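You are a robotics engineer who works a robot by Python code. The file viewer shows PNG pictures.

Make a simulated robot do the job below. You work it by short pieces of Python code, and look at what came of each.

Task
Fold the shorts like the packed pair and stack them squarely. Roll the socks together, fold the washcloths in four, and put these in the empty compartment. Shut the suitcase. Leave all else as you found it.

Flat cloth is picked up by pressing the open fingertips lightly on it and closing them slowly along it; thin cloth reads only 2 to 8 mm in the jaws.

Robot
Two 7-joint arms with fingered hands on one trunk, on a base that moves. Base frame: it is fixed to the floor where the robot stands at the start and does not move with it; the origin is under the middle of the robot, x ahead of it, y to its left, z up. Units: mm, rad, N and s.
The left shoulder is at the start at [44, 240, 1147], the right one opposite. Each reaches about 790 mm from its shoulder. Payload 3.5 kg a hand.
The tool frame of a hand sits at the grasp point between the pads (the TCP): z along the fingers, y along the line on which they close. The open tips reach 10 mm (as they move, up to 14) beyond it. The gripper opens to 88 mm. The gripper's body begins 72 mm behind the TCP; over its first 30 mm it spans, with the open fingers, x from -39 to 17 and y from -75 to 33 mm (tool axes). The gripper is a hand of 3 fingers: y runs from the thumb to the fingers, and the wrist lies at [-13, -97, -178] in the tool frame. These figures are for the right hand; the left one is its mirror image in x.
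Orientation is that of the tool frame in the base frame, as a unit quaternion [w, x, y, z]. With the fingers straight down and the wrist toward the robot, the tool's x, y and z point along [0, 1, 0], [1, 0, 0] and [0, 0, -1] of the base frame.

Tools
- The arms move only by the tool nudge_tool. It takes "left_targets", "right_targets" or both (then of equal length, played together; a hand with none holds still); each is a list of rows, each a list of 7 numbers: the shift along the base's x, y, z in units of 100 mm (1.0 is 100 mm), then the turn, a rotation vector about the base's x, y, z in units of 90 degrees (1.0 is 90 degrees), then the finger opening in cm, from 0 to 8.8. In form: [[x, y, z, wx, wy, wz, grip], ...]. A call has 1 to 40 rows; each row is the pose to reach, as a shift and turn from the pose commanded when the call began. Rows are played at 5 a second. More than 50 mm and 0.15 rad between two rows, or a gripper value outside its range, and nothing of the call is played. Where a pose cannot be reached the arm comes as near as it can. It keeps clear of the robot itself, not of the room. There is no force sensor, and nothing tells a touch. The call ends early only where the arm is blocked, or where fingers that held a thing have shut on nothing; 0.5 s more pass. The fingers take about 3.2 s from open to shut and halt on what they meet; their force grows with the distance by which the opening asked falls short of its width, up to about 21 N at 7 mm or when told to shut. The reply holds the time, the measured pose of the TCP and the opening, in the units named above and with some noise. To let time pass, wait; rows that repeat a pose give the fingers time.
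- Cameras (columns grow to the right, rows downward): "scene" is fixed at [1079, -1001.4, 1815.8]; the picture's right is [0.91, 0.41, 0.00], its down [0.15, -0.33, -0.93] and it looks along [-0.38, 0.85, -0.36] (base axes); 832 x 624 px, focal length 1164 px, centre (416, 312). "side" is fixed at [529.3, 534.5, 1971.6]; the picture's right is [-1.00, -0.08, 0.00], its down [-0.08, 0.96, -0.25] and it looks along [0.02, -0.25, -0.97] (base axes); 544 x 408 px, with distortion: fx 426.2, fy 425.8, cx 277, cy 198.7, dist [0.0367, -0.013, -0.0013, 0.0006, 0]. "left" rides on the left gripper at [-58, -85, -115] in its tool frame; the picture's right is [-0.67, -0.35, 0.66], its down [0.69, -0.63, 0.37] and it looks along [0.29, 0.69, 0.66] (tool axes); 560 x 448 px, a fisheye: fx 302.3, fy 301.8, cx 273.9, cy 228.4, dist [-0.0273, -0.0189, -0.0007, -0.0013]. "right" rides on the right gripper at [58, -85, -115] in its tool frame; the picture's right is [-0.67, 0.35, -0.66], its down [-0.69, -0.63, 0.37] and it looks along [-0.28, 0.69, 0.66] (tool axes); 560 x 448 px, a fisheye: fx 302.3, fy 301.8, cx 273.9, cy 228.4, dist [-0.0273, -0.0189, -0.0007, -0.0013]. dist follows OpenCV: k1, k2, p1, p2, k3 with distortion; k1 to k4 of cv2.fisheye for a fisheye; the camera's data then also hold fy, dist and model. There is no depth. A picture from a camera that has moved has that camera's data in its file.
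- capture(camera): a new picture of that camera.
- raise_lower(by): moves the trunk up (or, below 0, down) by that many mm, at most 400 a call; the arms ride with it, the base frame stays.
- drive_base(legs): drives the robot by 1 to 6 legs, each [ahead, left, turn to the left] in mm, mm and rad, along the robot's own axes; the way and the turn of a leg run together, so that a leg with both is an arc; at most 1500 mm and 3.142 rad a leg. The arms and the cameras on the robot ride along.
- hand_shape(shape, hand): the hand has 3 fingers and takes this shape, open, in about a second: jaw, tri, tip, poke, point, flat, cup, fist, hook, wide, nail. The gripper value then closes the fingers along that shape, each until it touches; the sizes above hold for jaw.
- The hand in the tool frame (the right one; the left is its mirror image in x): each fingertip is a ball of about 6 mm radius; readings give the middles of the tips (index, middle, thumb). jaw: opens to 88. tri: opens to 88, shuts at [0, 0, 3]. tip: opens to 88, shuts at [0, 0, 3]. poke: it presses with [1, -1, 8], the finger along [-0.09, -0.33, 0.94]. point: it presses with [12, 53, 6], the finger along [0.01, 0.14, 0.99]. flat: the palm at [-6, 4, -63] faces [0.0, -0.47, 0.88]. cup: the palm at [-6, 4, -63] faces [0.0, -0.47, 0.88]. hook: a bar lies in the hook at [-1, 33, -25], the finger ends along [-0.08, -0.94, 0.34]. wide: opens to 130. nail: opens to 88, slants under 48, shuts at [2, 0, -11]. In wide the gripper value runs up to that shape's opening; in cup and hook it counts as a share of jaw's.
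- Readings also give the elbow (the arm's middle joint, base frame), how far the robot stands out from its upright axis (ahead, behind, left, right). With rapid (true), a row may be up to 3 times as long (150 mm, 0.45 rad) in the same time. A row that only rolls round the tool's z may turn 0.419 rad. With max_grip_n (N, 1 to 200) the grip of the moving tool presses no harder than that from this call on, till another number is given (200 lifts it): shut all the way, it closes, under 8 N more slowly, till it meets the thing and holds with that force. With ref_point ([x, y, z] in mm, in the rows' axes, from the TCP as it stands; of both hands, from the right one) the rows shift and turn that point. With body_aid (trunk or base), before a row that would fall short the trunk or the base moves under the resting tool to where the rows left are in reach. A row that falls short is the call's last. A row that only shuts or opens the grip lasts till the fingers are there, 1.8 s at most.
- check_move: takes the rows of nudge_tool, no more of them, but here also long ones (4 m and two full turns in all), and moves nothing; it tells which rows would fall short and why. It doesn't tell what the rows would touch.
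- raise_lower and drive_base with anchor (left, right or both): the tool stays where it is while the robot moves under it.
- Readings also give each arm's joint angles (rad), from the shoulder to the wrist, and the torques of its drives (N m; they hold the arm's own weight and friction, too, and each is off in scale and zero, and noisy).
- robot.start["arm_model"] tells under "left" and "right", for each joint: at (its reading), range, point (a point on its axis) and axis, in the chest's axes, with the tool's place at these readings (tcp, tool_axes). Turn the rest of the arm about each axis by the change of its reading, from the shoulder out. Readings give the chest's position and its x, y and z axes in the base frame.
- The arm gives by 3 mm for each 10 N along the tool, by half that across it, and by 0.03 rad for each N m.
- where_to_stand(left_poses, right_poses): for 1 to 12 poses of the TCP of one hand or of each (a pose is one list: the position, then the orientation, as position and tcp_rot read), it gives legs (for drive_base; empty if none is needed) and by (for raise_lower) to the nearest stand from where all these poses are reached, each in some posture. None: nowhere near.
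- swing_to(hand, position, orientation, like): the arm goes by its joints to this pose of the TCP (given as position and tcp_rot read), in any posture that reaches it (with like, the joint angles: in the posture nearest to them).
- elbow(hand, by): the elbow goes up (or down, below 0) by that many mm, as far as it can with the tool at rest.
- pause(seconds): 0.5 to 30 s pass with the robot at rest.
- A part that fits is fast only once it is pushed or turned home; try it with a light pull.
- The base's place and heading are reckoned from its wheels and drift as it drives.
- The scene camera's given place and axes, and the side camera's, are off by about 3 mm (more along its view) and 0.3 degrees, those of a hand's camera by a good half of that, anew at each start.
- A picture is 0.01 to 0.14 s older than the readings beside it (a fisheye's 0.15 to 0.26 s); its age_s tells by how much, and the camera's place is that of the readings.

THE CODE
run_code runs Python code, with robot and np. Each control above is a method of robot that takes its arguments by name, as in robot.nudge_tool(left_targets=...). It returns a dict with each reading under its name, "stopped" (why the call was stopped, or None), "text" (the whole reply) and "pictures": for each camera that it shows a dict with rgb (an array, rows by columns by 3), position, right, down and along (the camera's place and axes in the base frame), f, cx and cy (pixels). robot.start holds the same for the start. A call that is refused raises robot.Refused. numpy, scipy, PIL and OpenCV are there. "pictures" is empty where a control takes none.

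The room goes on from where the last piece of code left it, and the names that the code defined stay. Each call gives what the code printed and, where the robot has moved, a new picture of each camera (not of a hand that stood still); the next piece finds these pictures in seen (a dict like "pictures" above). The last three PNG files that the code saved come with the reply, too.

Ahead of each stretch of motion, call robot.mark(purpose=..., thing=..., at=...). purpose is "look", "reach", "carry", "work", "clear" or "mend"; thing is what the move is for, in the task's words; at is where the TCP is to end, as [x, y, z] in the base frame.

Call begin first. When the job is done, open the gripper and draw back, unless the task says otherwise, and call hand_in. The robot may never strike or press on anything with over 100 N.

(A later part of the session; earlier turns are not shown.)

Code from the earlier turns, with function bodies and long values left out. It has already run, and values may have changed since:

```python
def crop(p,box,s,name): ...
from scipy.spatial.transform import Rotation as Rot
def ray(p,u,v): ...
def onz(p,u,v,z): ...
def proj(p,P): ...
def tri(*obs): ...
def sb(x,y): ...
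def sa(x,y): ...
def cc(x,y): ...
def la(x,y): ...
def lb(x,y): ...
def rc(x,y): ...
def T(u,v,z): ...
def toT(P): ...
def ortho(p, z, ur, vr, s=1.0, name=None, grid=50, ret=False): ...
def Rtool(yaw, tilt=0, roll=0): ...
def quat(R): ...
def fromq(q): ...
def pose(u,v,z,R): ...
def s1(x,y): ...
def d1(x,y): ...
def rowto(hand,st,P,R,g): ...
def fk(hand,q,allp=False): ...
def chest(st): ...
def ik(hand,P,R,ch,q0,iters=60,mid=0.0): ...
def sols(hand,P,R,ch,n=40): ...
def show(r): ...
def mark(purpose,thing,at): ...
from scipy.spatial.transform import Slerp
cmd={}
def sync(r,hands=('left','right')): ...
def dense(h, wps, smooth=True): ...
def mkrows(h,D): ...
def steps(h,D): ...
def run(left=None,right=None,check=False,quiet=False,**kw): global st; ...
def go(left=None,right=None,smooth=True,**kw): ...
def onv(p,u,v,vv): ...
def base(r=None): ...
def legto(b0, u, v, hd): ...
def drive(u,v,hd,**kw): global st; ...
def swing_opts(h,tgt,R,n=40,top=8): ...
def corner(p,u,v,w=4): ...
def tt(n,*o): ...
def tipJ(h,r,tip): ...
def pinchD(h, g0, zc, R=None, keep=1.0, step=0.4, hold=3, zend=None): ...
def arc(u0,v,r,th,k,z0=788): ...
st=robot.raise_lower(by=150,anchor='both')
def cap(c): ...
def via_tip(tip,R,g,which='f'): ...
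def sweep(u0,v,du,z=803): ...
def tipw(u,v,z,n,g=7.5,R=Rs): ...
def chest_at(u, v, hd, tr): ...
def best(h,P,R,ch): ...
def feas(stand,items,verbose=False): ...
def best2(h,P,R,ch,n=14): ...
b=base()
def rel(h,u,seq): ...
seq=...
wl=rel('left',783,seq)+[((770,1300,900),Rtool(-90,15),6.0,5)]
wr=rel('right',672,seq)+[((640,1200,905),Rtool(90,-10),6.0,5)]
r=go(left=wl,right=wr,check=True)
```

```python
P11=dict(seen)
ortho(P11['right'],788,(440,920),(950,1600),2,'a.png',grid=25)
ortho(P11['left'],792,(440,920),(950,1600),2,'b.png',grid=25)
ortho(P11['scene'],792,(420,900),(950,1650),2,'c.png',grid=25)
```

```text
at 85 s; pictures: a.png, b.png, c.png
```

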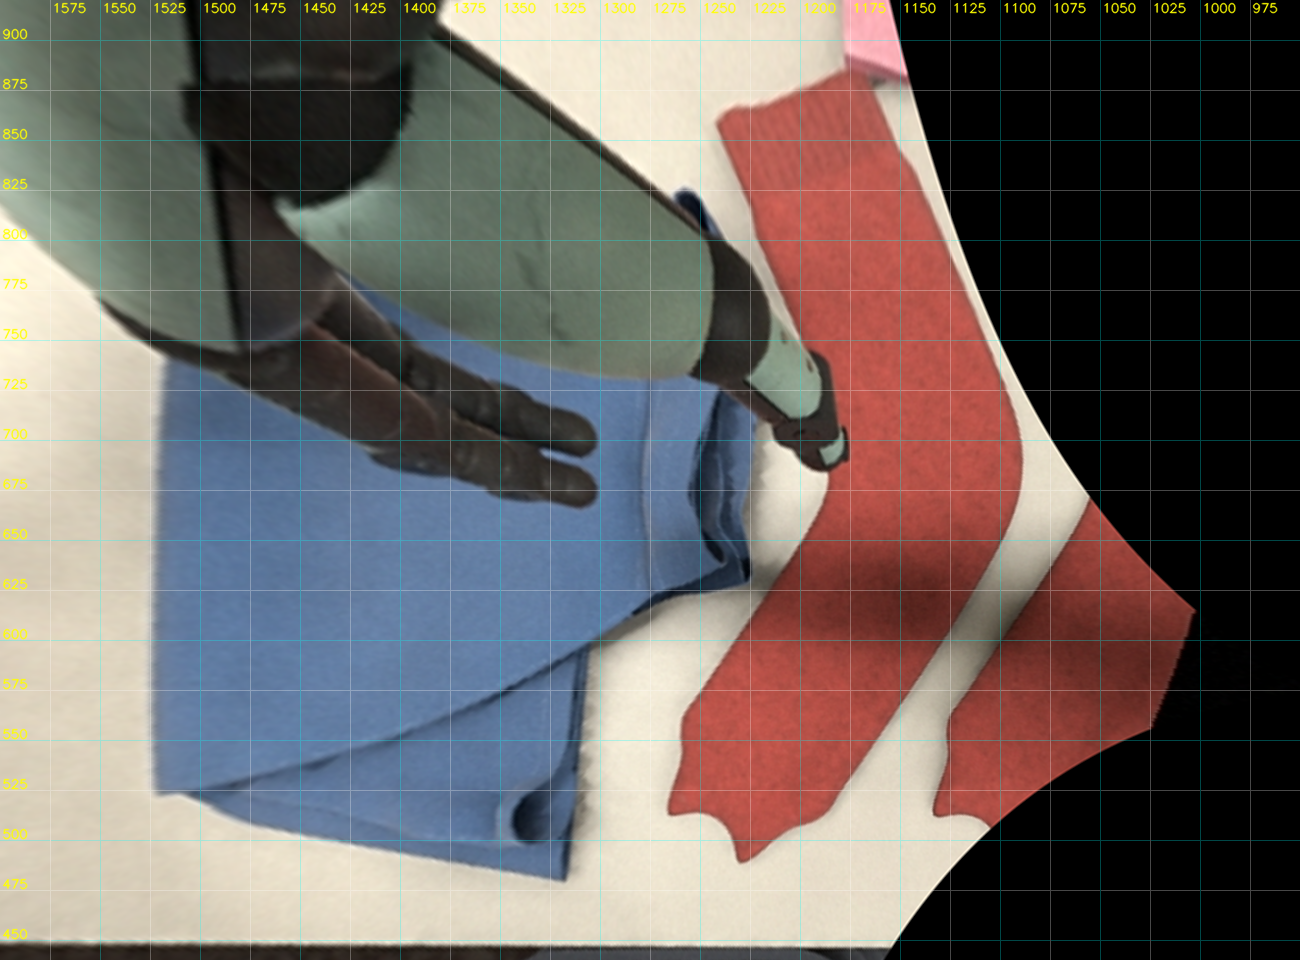

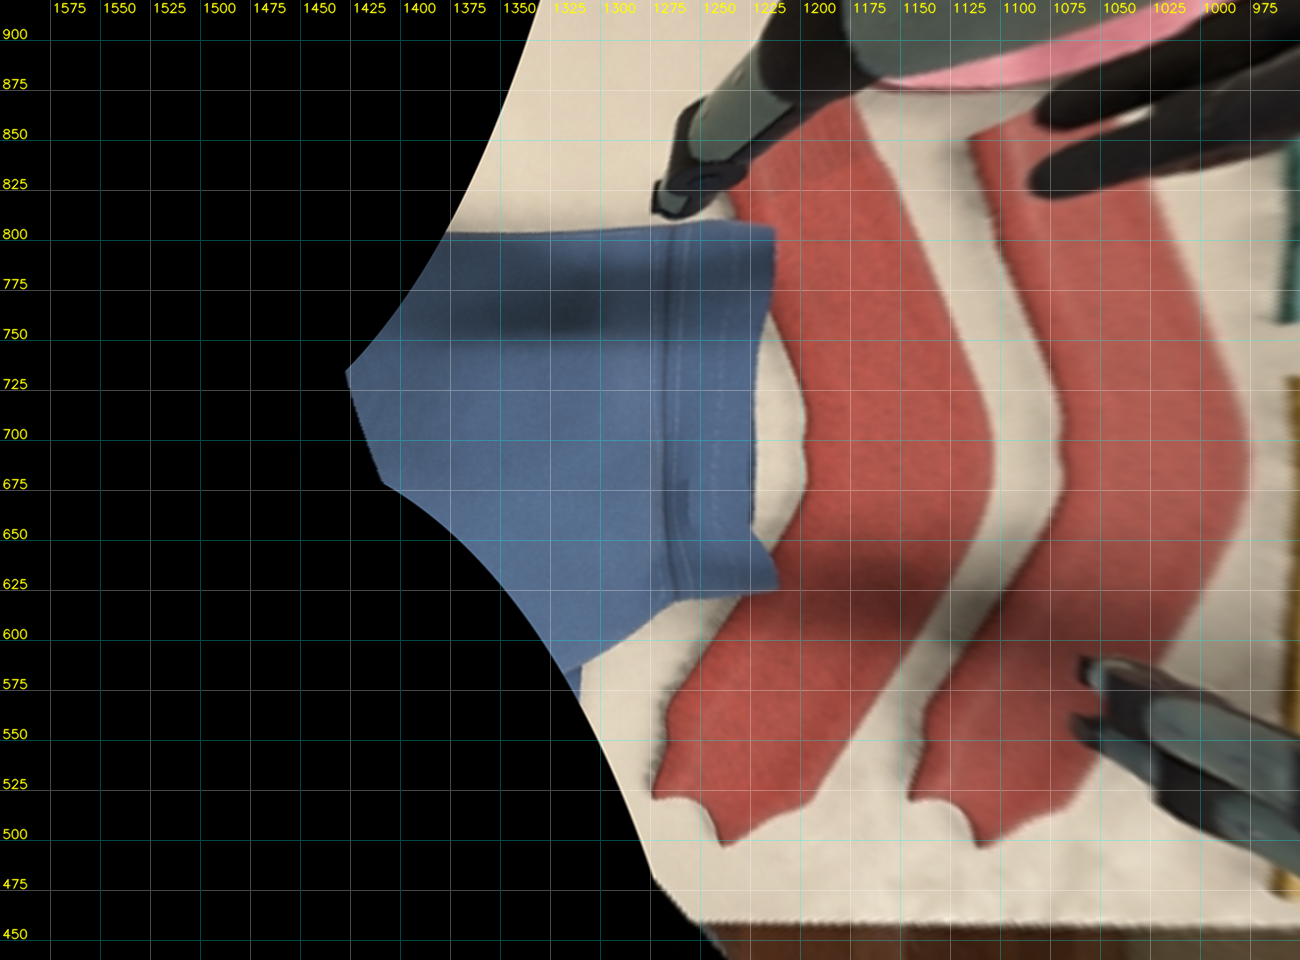

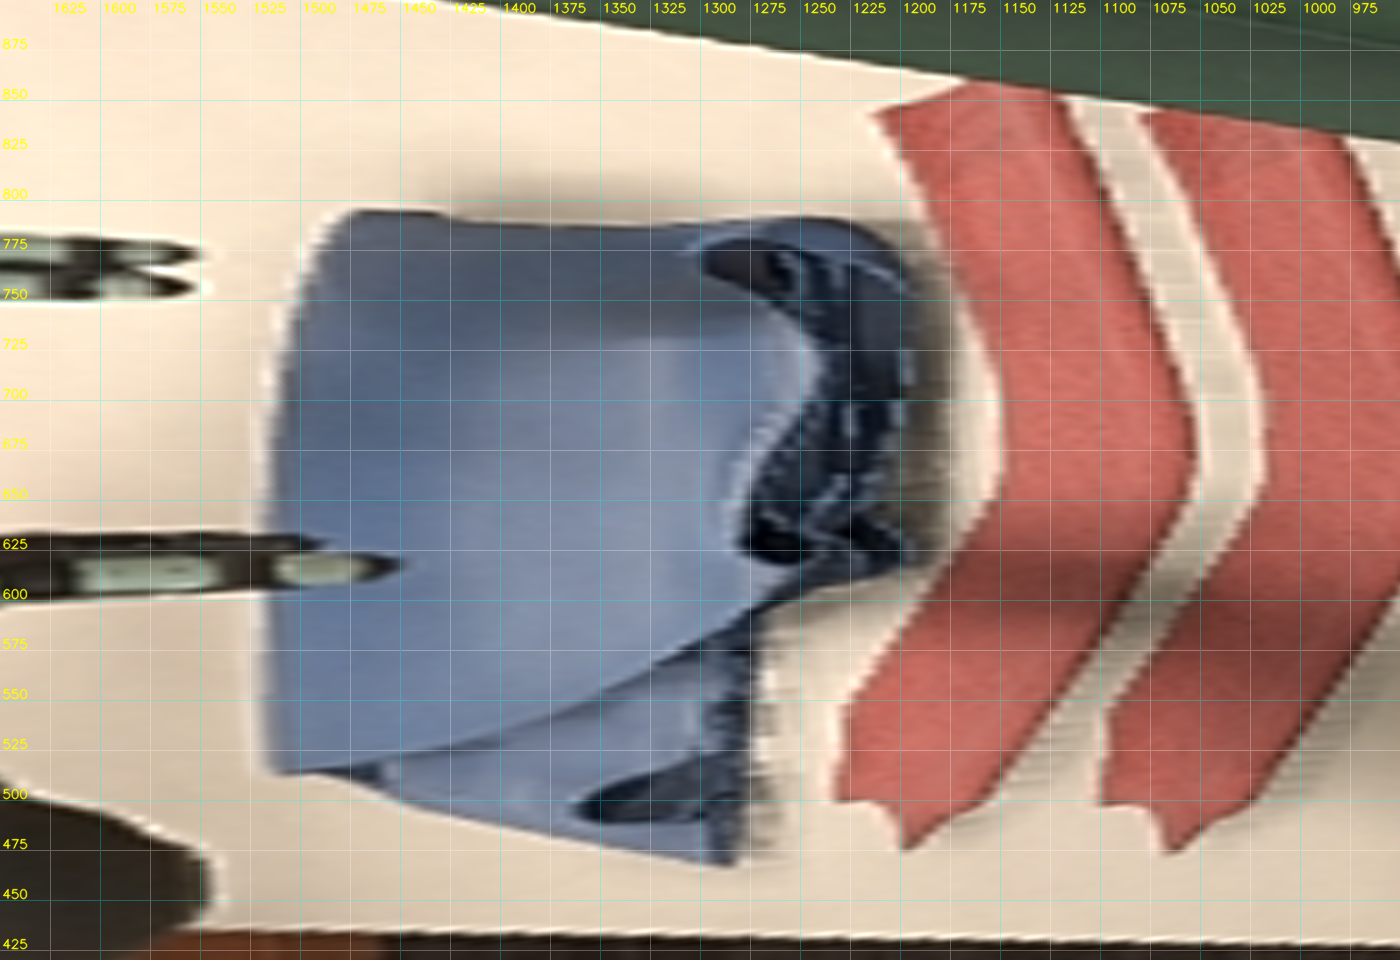

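```python
def xf(P,R,stand):
    # pose in table frame with robot at stand -> equivalent pose for the robot where it is now
    b=base();dth=b[2]-np.radians(stand[2]);Rz=Rot.from_rotvec([0,0,dth])
    p=Rz.apply(np.array(P,float)-np.array([stand[0],stand[1],0]))+np.array([b[0],b[1],0])
    return p,Rz*R
def dry(h,seq,step=60,ang=.3):
    # seq: (P,R,stand|None)
    D=[];p0,R0,_=cmd[h]
    for P,R,sd_ in seq:
        p,r_=xf(P,R,sd_) if sd_ else (np.array(P,float),R)
        n=max(1,int(np.ceil((r_*R0.inv()).magnitude()/1.0)))
        sl=Slerp([0,1],Rot.concatenate([R0,r_]))
        for i in range(1,n+1): D.append((p0+(p-p0)*i/n,sl(i/n),5.0))
        p0,R0=p,r_
    r=robot.check_move(**{h+'_targets':mkrows(h,D)})
    return f'{len(D)} rows: '+r['text'].split('\n')[0][:200]
for s1_ in [(188,1319,0),(188,1500,0),(170,1640,-25),(140,1720,-35)]:
    print(s1_,'S right',dry('right',[((565,1490,900),Rtool(0),s1_),((565,1490,880),Rtool(-90,8),s1_),((565,1490,793),Rtool(-90,8),s1_),((565,1400,1080),Rtool(-90,0),s1_),((760,385,1080),Rtool(0),(60,470,0)),((505,385,820),Rtool(0),(60,470,0))]))
for s2 in [(60,470,0),(100,400,20),(120,330,35)]:
    print(s2,'F right',dry('right',[((565,1490,793),Rtool(90,-8),(188,1450,0)),((565,1400,1080),Rtool(90,0),(188,1450,0)),((740,385,1080),Rtool(180,-35),s2),((505,385,820),Rtool(180,-20),s2)]))
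```

```text
(188, 1319, 0) S right 9 rows: right hand would fall short: row 3, 4, 5, 6, 7 (row 3: the arm would meet the robot's body; short by 10.0 mm and 0.768 rad; another posture of the arm reaches the last pose; with body_aid the robot lo
(188, 1500, 0) S right 9 rows: right hand would fall short: row 3, 4, 5, 6, 7 (row 3: the arm would meet the robot's body; short by 4.0 mm and 0.314 rad; another posture of the arm reaches the last pose; with body_aid the robot loo
(170, 1640, -25) S right 9 rows: right hand would fall short: row 4, 5, 6 (row 4: the arm would meet the robot's body; short by 8.0 mm and 0.663 rad; another posture of the arm reaches the last pose; with body_aid the robot looks for
(140, 1720, -35) S right 7 rows: right hand would fall short: row 3, 4, 5 (row 3: the arm would meet the robot's body; short by 4.0 mm and 0.297 rad; another posture of the arm reaches the last pose; with body_aid the robot looks for
(60, 470, 0) F right 5 rows: right hand would fall short: row 4 (row 4: the arm is stretched; short by 29.0 mm and 0.157 rad; another posture of the arm reaches the last pose; with body_aid the robot looks for a place from which 
(100, 400, 20) F right 5 rows: every row is in reach
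(120, 330, 35) F right 5 rows: every row is in reach
at 85 s; pictures: scene, side
```

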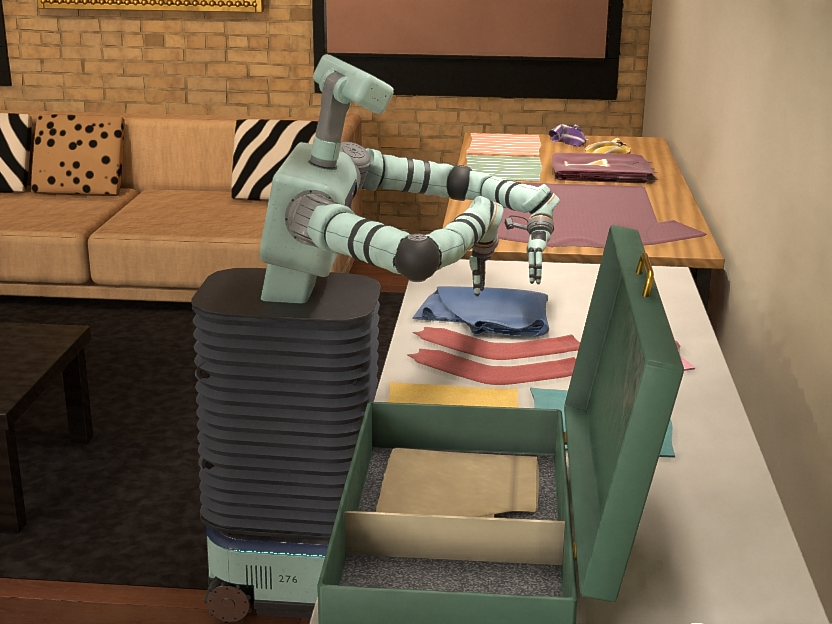

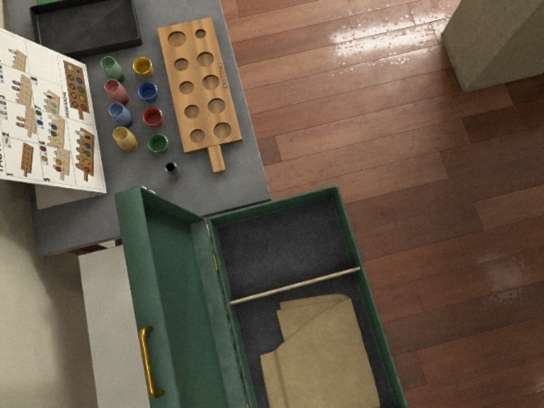

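```python
s2=(100,400,20)
print(dry('left',[((768,1475,793),Rtool(-90,3),None),((740,1400,1150),Rtool(-90,0),None),((750,575,1150),Rtool(0,0),s2),((750,575,1045),Rtool(0,0),s2),((540,575,820),Rtool(0,-5),s2),((505,575,820),Rtool(0,-5),s2)]))
print(dry('right',[((575,1475,793),Rtool(90,-7),None),((560,1400,1150),Rtool(90,0),None),((750,382,1150),Rtool(180,-35),s2),((750,382,1045),Rtool(180,-35),s2),((540,382,820),Rtool(180,-20),s2),((505,382,820),Rtool(180,-20),s2)]))
wl=[((768,1440,890),Rtool(-90,6),7.0,5),((768,1475,850),Rtool(-90,3),7.0,4)]
wr=[((590,1420,890),Rtool(90,-7),7.0,6),((575,1478,850),Rtool(90,-7),7.0,3)]
r=go(left=wl,right=wr,check=True)
```

```text
7 rows: every row is in reach
7 rows: right hand would fall short: row 3, 4, 5 (row 3: joint 5 at its end (1 is at the shoulder); short by 8.0 mm and 0.035 rad; another posture of the arm reaches the last pose; with body_aid the robot loo
left 9 rows; max step [38.365  0.031]
right 9 rows; max step [50.899  0.009]
every row is in reach
at 85 s; pictures: scene, side
```

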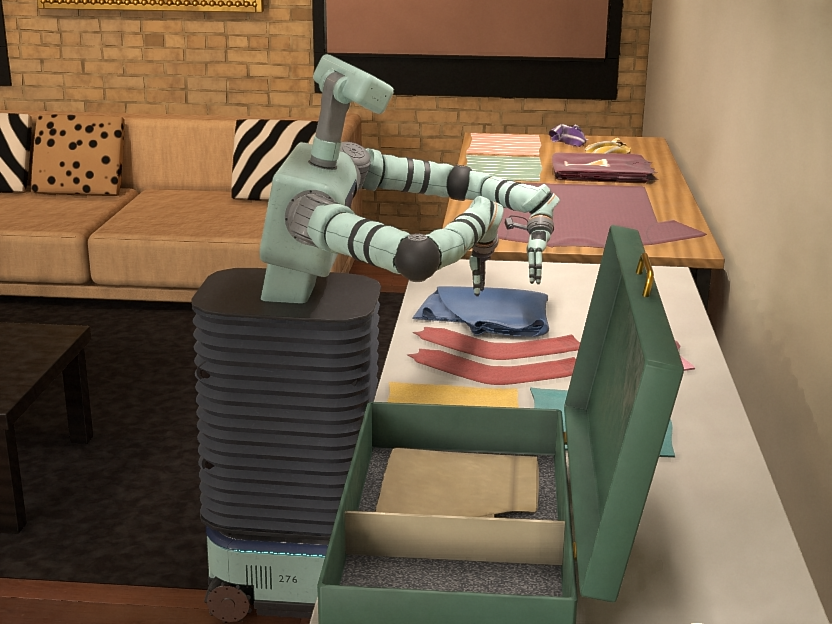

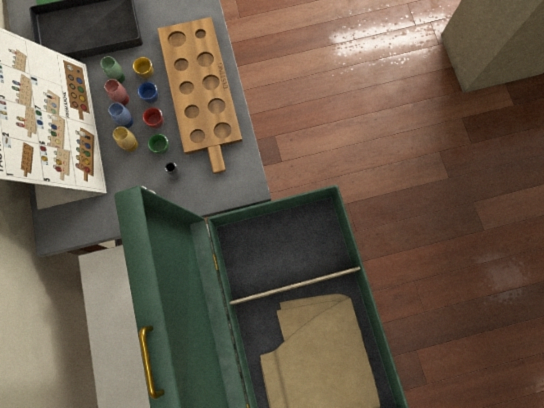

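```python
for s2 in [(110,350,28),(120,310,35)]:
    print(dry('left',[((768,1475,793),Rtool(-90,3),None),((740,1400,1150),Rtool(-90,0),None),((750,575,1150),Rtool(0,0),s2),((750,575,1045),Rtool(0,0),s2),((540,575,820),Rtool(0,-5),s2),((505,575,820),Rtool(0,-5),s2)]))
    print(dry('right',[((575,1475,793),Rtool(90,-7),None),((560,1400,1150),Rtool(90,0),None),((750,382,1150),Rtool(172,-25),s2),((750,382,1045),Rtool(175,-25),s2),((540,382,820),Rtool(180,-20),s2),((505,382,820),Rtool(180,-20),s2)]))
wl=[((768,1440,890),Rtool(-90,6),7.0,6),((768,1475,850),Rtool(-90,3),7.0,4)]
wr=[((590,1420,890),Rtool(90,-7),7.0,7),((575,1478,850),Rtool(90,-7),7.0,3)]
mark('reach','shorts',(768,1475,850));go(left=wl,right=wr)
```

```text
7 rows: left hand would fall short: row 4, 5 (row 4: the arm is stretched; short by 19.0 mm and 0.087 rad; another posture of the arm reaches the last pose; with body_aid the robot looks for a place from whic
7 rows: right hand would fall short: row 3, 4, 5, 6 (row 3: joint 5 at its end (1 is at the shoulder); short by 20.0 mm and 0.052 rad; another posture of the arm reaches the last pose; with body_aid the robot
6 rows: left hand would fall short: row 3, 4 (row 3: the arm is stretched; short by 50.0 mm and 0.192 rad; another posture of the arm reaches the last pose; with body_aid the robot looks for a place from whic
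6 rows: right hand would fall short: row 3, 4, 5 (row 3: joint 5 at its end (1 is at the shoulder); short by 234.0 mm and 0.524 rad; another posture of the arm reaches the last pose; with body_aid the robot l
left: T[ 766.5 1477.4  850.9] y[ 0.   -1.    0.06] z[ 0.   -0.06 -1.  ] open 70.9 el[ 518. 1736. 1044.] q[ 1.29  0.98 -1.02  1.37  2.38 -1.34 -0.71]
    tips [[-4.9, 41.0, 3.8], [9.3, 40.8, 2.7], [-0.1, -42.1, 2.6]] tq [15.01, 4.83, 7.1, 0.66, 0.31, 0.1, 0.08]
right: T[ 574.2 1479.9  851. ] y[ 0.    0.99 -0.13] z[-0.   -0.13 -0.99] open 68.2 el[ 579. 1126. 1050.] q[ 1.61  0.28 -1.29  1.65  1.66 -1.25  0.48]
    tips [[4.9, 41.2, 2.8], [-8.7, 40.3, 3.3], [-0.1, -41.4, 2.3]] tq [17.58, 2.02, 7.52, 0.13, 0.03, 0.36, -0.05]
base [ 188. 1319.] hd 0.1 chest [ 234. 1313. 1095.] bow 12.6 travel [-174.0, 280.0] t 87.7
left joints allow a turn about the tool's z of: [1.222, -2.618]
right joints allow a turn about the tool's z of: [1.571, -1.396]
at 88 s; pictures: scene, right, left, side
```

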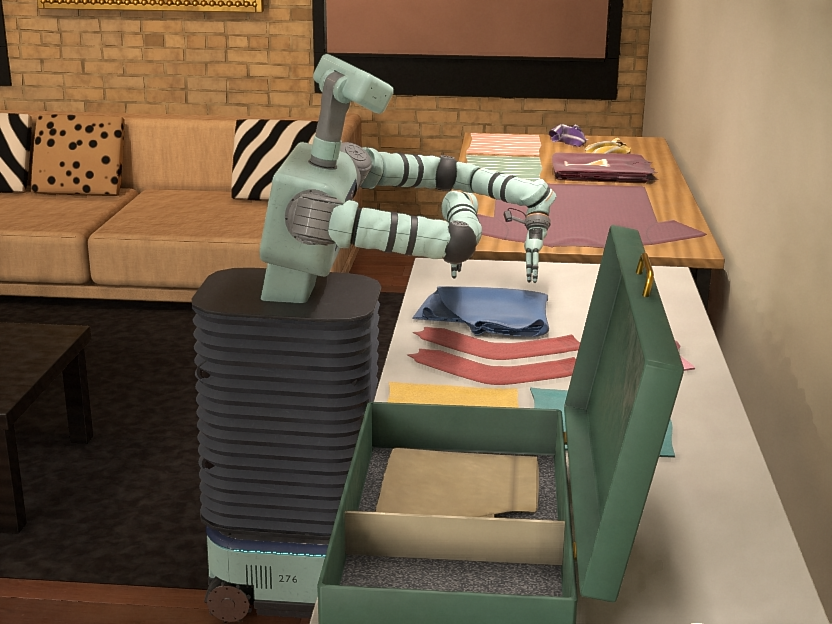

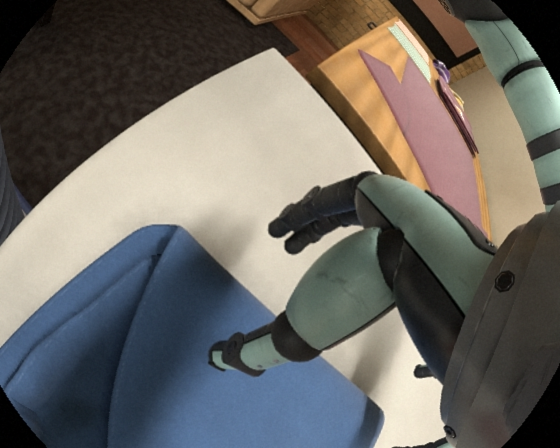

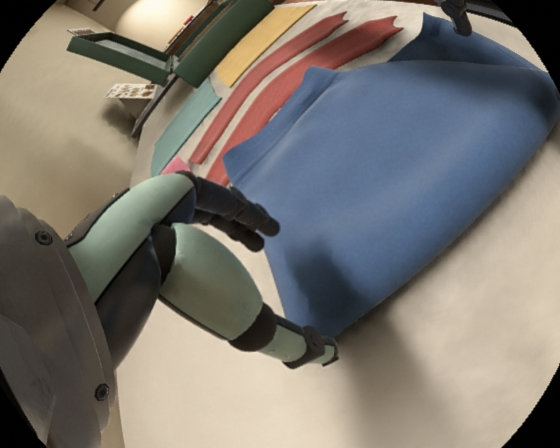

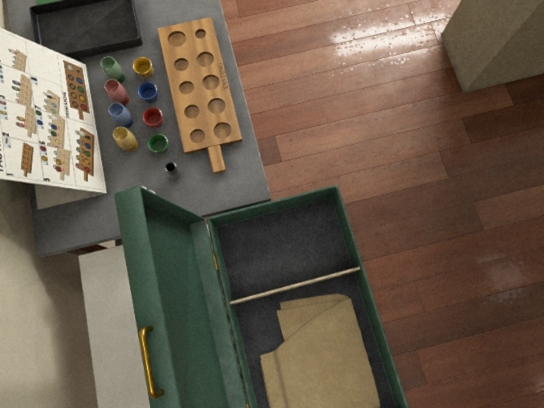

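```python
P12=dict(seen)
ortho(P12['right'],790,(460,860),(1350,1600),2.5,'a.png',grid=25)
ortho(P12['left'],790,(460,860),(1200,1600),2.5,'b.png',grid=25)
def xf(P,R,stand):
    c0,C0=chest(st);c1,C1=chest_at(*stand);M=C0@C1.T
    return toT(M@(T(*P)-c1)+c0),Rot.from_matrix(M)*R
def items(yawhi,thi): return [('left',(750,575,1160),Rtool(0,0)),('left',(750,575,1045),Rtool(0,0)),('left',(505,575,820),Rtool(0,-8)),
 ('right',(750,382,1160),Rtool(yawhi,thi)),('right',(750,382,1045),Rtool(yawhi,thi)),('right',(620,382,900),Rtool(180,-30)),('right',(505,382,820),Rtool(180,-25))]
for tr in (225,300):
  for s in [(100,400,20),(150,420,15),(130,450,20)]:
    for thi in (-35,-55):
      print(tr,s,thi,feas(s+(tr,),items(180,thi)))
```

```text
225 (100, 400, 20) -35 [0.41, 0.73, 0.58, 0.15, 0.48, 0.71, 0.47]
225 (100, 400, 20) -55 [0.41, 0.73, 0.58, 0.6, 0.87, 0.71, 0.47]
225 (150, 420, 15) -35 [1.0, 1.0, 0.33, 0.1, 0.43, 0.58, 0.35]
225 (150, 420, 15) -55 [1.0, 1.0, 0.33, 0.55, 0.76, 0.58, 0.35]
225 (130, 450, 20) -35 [0.73, 0.74, 0.51, 0.09, 0.41, 0.51, 0.27]
225 (130, 450, 20) -55 [0.73, 0.74, 0.51, 0.55, 0.7, 0.51, 0.27]
300 (100, 400, 20) -35 [0.16, 0.42, 0.85, 0.44, 0.7, 0.89, 0.73]
300 (100, 400, 20) -55 [0.16, 0.42, 0.85, 0.81, 1.04, 0.89, 0.73]
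300 (150, 420, 15) -35 [0.93, 0.89, 0.59, 0.37, 0.66, 0.78, 0.61]
300 (150, 420, 15) -55 [0.93, 0.89, 0.59, 0.79, 0.86, 0.78, 0.61]
300 (130, 450, 20) -35 [0.64, 0.59, 0.77, 0.35, 0.65, 0.71, 0.53]
300 (130, 450, 20) -55 [0.64, 0.59, 0.77, 0.78, 0.79, 0.71, 0.53]
at 88 s; pictures: a.png, b.png
```

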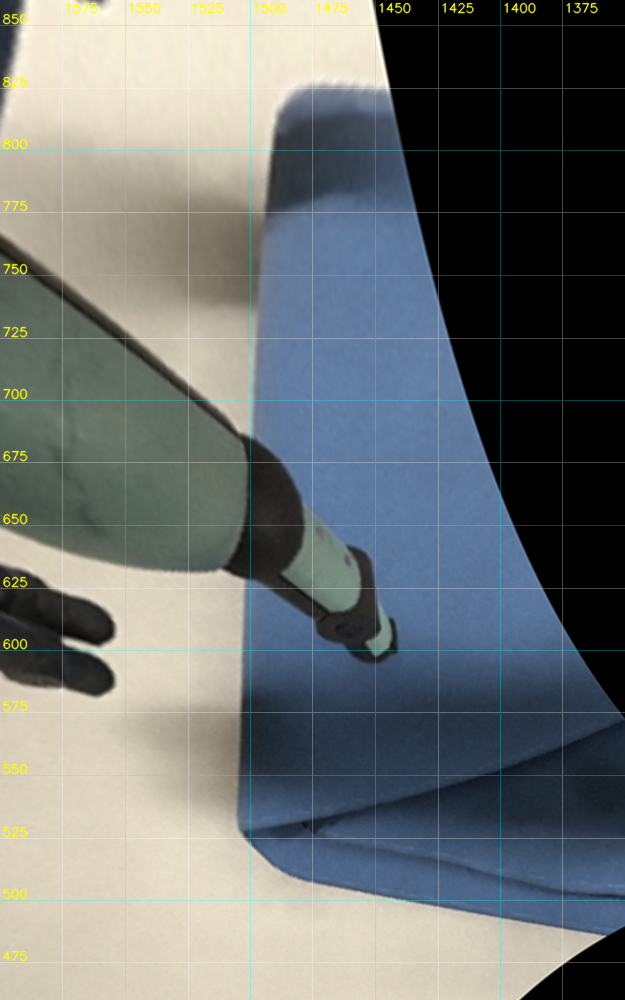

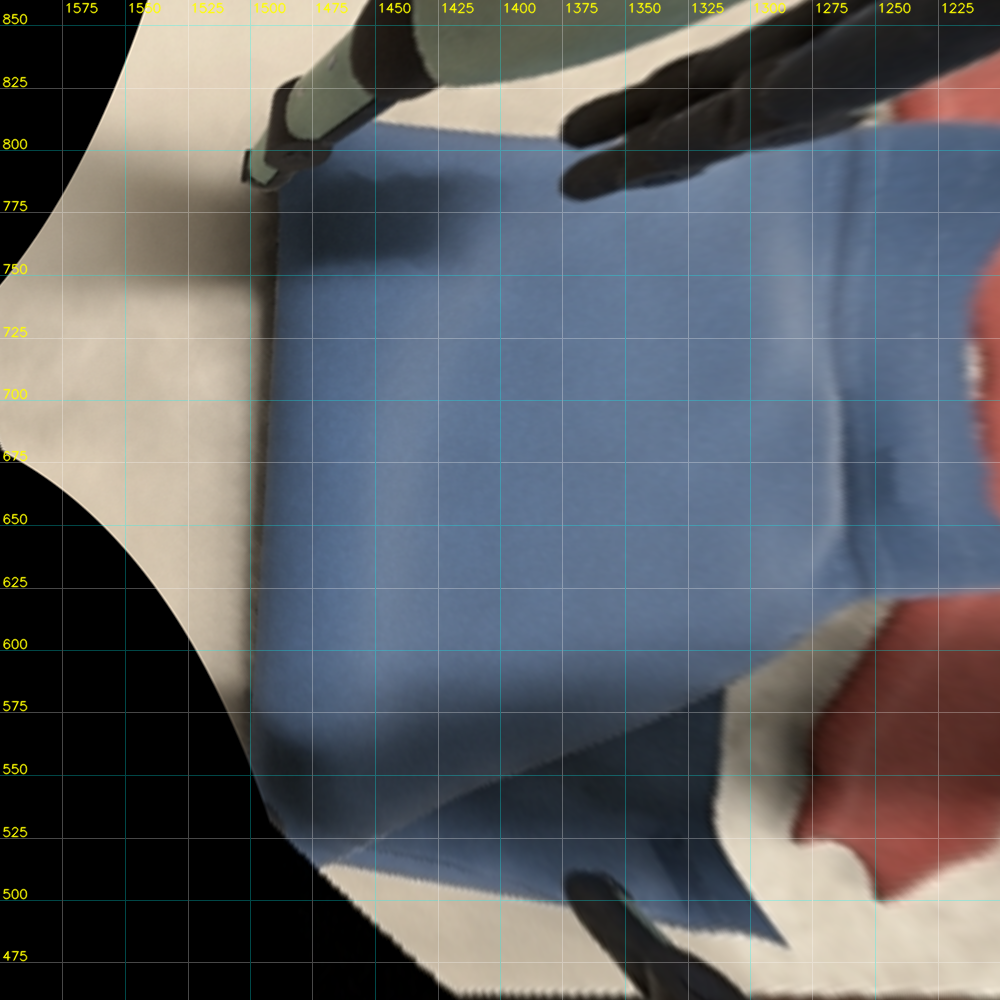

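```python
s2=(140,420,15,300)
a=dry('left',[((768,1461,793),Rtool(-90,3),None),((740,1400,1050),Rtool(-90,0),None),((750,575,1160),Rtool(0,0),s2),((750,575,1045),Rtool(0,0),s2),((540,575,820),Rtool(0,-5),s2),((505,575,820),Rtool(0,-5),s2)])
b=dry('right',[((575,1471,793),Rtool(90,-7),None),((560,1400,1050),Rtool(90,0),None),((750,382,1160),Rtool(180,-40),s2),((750,382,1045),Rtool(180,-35),s2),((540,382,820),Rtool(180,-25),s2),((505,382,820),Rtool(180,-25),s2)])
print(a,b,sep='\n')
if 'every' in a and 'every' in b:
    mark('reach','shorts',(768,1462,789))
    go(left=[((768,1462,810),Rtool(-90,4),7.0,3),((768,1462,789.5),None,None,3)],right=[((575,1472,810),Rtool(90,-7),7.0,3),((575,1472,789),None,None,3)])
    mark('work','shorts',(768,1430,792))
    run(pinchD('left',7.0,789.5,keep=-1,hold=4,zend=792),pinchD('right',7.0,789,keep=1,hold=4,zend=792))
    crop(cap('scene'),(400,190,620,350),6,'a.png')
```

```text
7 rows: left hand would fall short: row 6, 7 (row 6: the arm would meet the other arm; short by 177.0 mm and 0.052 rad; another posture of the arm reaches the last pose; with body_aid the robot looks for a pl
7 rows: every row is in reach
at 88 s; pictures: scene, side
```

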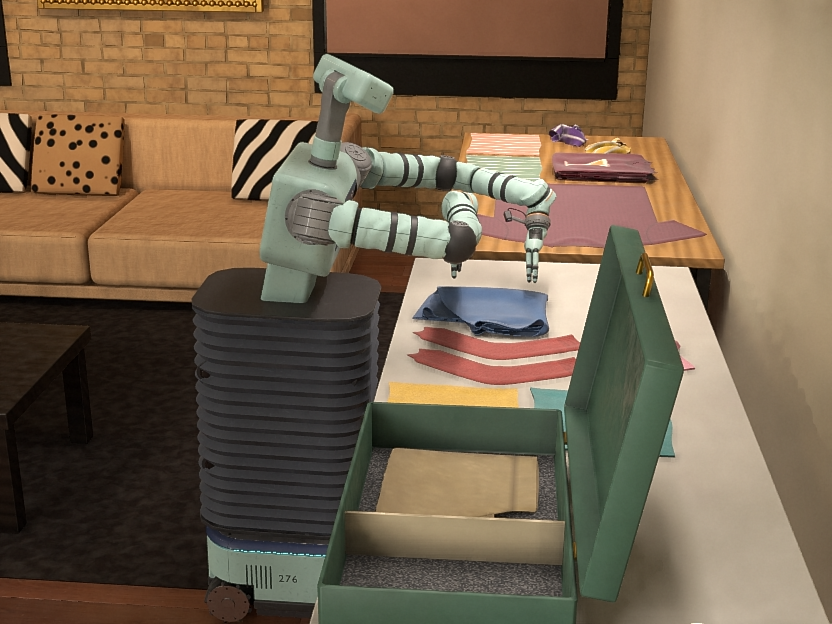

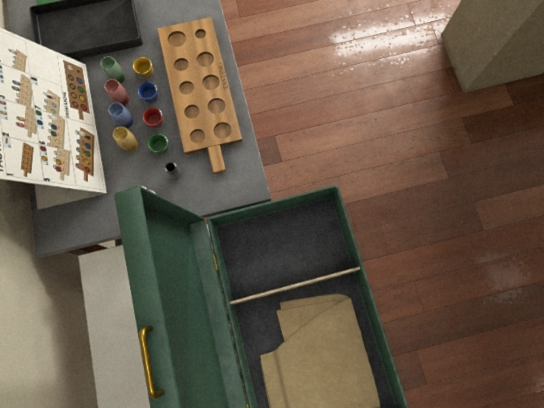

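```python
def dry2(seqs,n=3):
    a={}
    for h,seq in seqs.items():
        D=[];p0,R0,_=cmd[h]
        for P,R,sd_ in seq:
            p,r_=xf(P,R,sd_) if sd_ else (np.array(P,float),R)
            sl=Slerp([0,1],Rot.concatenate([R0,r_]))
            for i in range(1,n+1): D.append((p0+(p-p0)*i/n,sl(i/n),5.0))
            p0,R0=p,r_
        a[h+'_targets']=mkrows(h,D)
    r=robot.check_move(**a)
    return '\n'.join(l[:230] for l in r['text'].split('\n') if 'fingertips' not in l)
a=dry2({'left':[((768,1461,793),Rtool(-90,3),None),((768,1400,1050),Rtool(-90,0),None),((750,575,1160),Rtool(0,0),s2),((750,575,1045),Rtool(0,0),s2),((540,575,820),Rtool(0,-5),s2),((505,575,820),Rtool(0,-5),s2)],
'right':[((575,1471,793),Rtool(90,-7),None),((575,1410,1050),Rtool(90,0),None),((750,382,1160),Rtool(180,-40),s2),((750,382,1045),Rtool(180,-35),s2),((540,382,820),Rtool(180,-25),s2),((505,382,820),Rtool(180,-25),s2)]})
print(a)
if 'every' in a:
    mark('reach','shorts',(768,1462,789))
    go(left=[((768,1462,810),Rtool(-90,4),7.0,3),((768,1462,789.5),None,None,3)],right=[((575,1472,810),Rtool(90,-7),7.0,3),((575,1472,789),None,None,3)])
    mark('work','shorts',(768,1430,792))
    run(pinchD('left',7.0,789.5,keep=-1,hold=4,zend=792),pinchD('right',7.0,789,keep=1,hold=4,zend=792))
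    crop(cap('scene'),(400,190,620,350),6,'a.png')
```

```text
every row is in reach
left: T[ 766.2 1463.8  793.1] y[ 0.   -1.    0.08] z[ 0.   -0.08 -1.  ] open 70.7 el[ 521. 1721. 1012.] q[ 1.22  0.89 -1.05  1.28  2.33 -1.25 -0.83]
    tips [[-4.9, 41.0, 3.8], [9.3, 40.8, 2.7], [-0.1, -42.1, 2.6]] tq [11.74, 4.14, 4.76, 0.57, -0.22, -0.11, 0.0]
right: T[ 574.1 1475.   793.4] y[ 0.    0.99 -0.12] z[-0.   -0.12 -0.99] open 67.9 el[ 570. 1120. 1010.] q[ 1.49  0.26 -1.35  1.61  1.53 -1.17  0.42]
    tips [[4.9, 41.2, 2.8], [-9.6, 40.5, 3.0], [-0.1, -41.4, 2.3]] tq [12.61, 0.85, 3.26, -0.43, 0.16, -0.37, -0.05]
base [ 188. 1319.] hd 0.1 chest [ 233. 1313. 1095.] bow 12.5 travel [-174.0, 280.0] t 89.4
left joints allow a turn about the tool's z of: [1.047, -0.698]
right joints allow a turn about the tool's z of: [1.745, -1.396]
left: T[ 766.2 1431.6  796.3] y[ 0.   -1.    0.07] z[ 0.   -0.07 -1.  ] open 13.7 el[ 530. 1705. 1011.] q[ 1.25  0.83 -1.07  1.3   2.28 -1.22 -0.77]
    tips [[-4.7, 12.0, 3.5], [7.0, 11.9, 1.7], [-0.8, -8.2, 0.5]] tq [11.99, 3.84, 4.03, 1.17, -0.17, -0.04, 0.08]
right: T[ 574.  1441.9  794.2] y[ 0.    0.99 -0.12] z[ 0.   -0.12 -0.99] open 14.4 el[ 572. 1088. 1011.] q[ 1.47  0.36 -1.35  1.73  1.52 -1.18  0.43]
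    tips [[4.6, 11.6, 3.2], [-9.0, 12.7, 2.9], [-0.2, -8.1, 1.3]] tq [15.25, 2.19, 5.12, -0.03, 0.08, -0.23, -0.1]
base [ 188. 1319.] hd 0.1 chest [ 233. 1313. 1094.] bow 12.6 travel [-174.0, 280.0] t 93.5
left joints allow a turn about the tool's z of: [0.873, -0.698]
right joints allow a turn about the tool's z of: [1.745, -1.745]
at 93 s; pictures: scene, right, left, side, a.png
```

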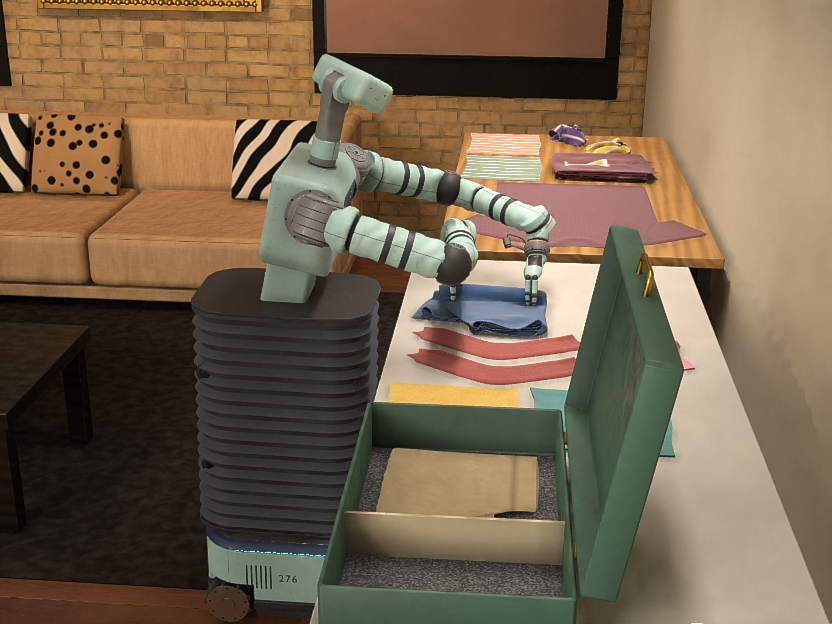

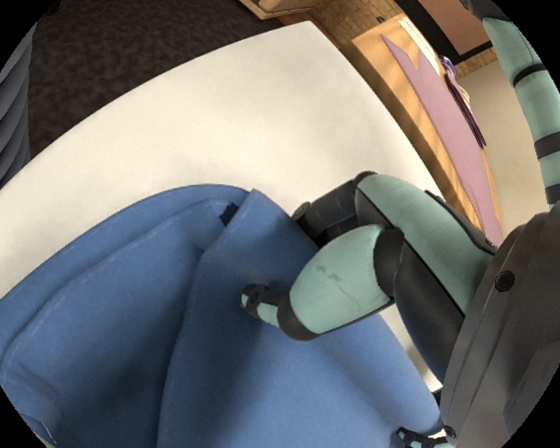

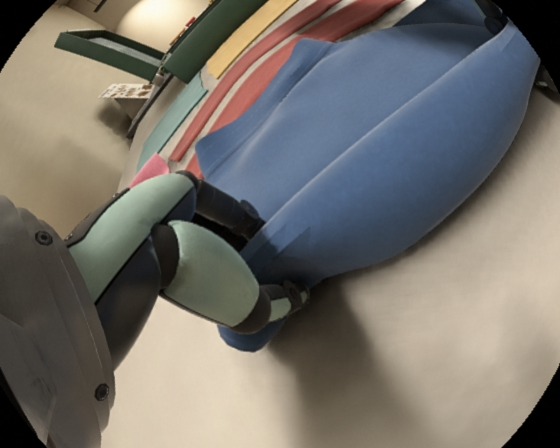

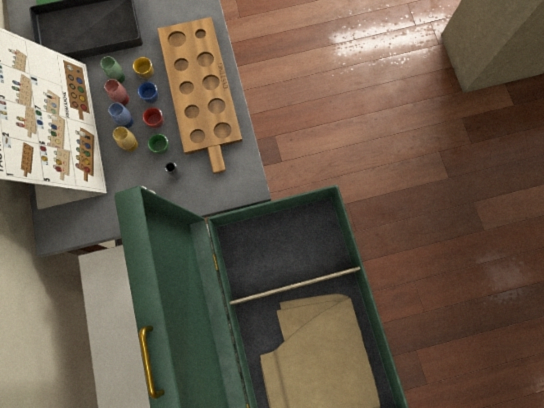

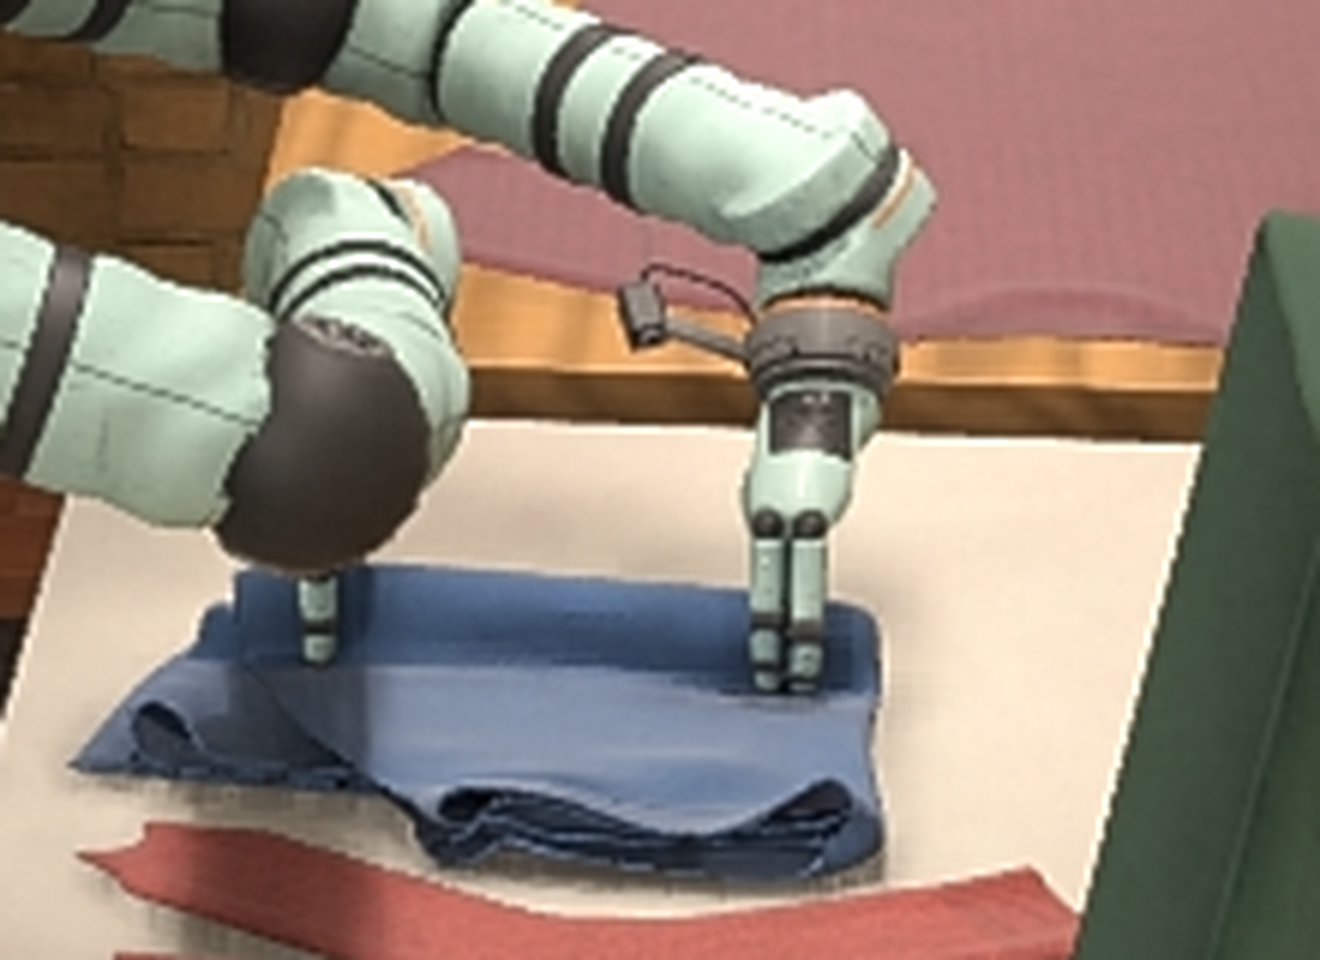

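```python
wl=[((768,1415,840),Rtool(-90,0),0,3),((768,1345,930),None,0,4),((768,1305,1030),None,0,4)]
wr=[((575,1425,840),Rtool(90,-8),0,3),((575,1352,930),Rtool(90,-15),0,4),((575,1305,1030),Rtool(90,-25),0,4)]
r=go(left=wl,right=wr,check=True)
if 'every row' in r['text']:
    mark('carry','shorts',(768,1305,1155));go(left=wl,right=wr)
    crop(cap('scene'),(400,160,620,350),5,'a.png')
```

```text
left 11 rows; max step [35.354  0.023]
right 11 rows; max step [36.263  0.044]
every row is in reach
left: T[ 766.6 1307.3 1031.2] y[ 0. -1. -0.] z[ 0.  0. -1.] open 9.4 el[ 574. 1620. 1154.] q[ 1.82  0.7  -1.13  1.23  2.46 -1.48 -0.23]
    tips [[-7.8, 10.3, 3.0], [7.6, 11.3, 3.0], [-2.6, -8.1, 2.5]] tq [16.84, 4.38, 7.4, -0.4, 0.14, 0.32, 0.12]
right: T[ 574.4 1306.7 1031.2] y[ 0.    0.91 -0.42] z[ 0.   -0.42 -0.91] open 9.4 el[ 555. 1016. 1221.] q[ 2.05  0.79 -1.25  1.94  2.44 -1.66  0.54]
    tips [[6.5, 9.7, 3.2], [-8.9, 10.4, 3.3], [1.0, -11.0, 1.8]] tq [17.78, 3.02, 7.22, -2.47, 0.21, 0.15, 0.0]
base [ 188. 1319.] hd 0.1 chest [ 235. 1312. 1094.] bow 12.7 travel [-174.0, 280.0] t 96.2
left joints allow a turn about the tool's z of: [0.698, -1.571]
right joints allow a turn about the tool's z of: [1.92, -0.524]
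at 97 s; pictures: scene, right, left, side, a.png
```

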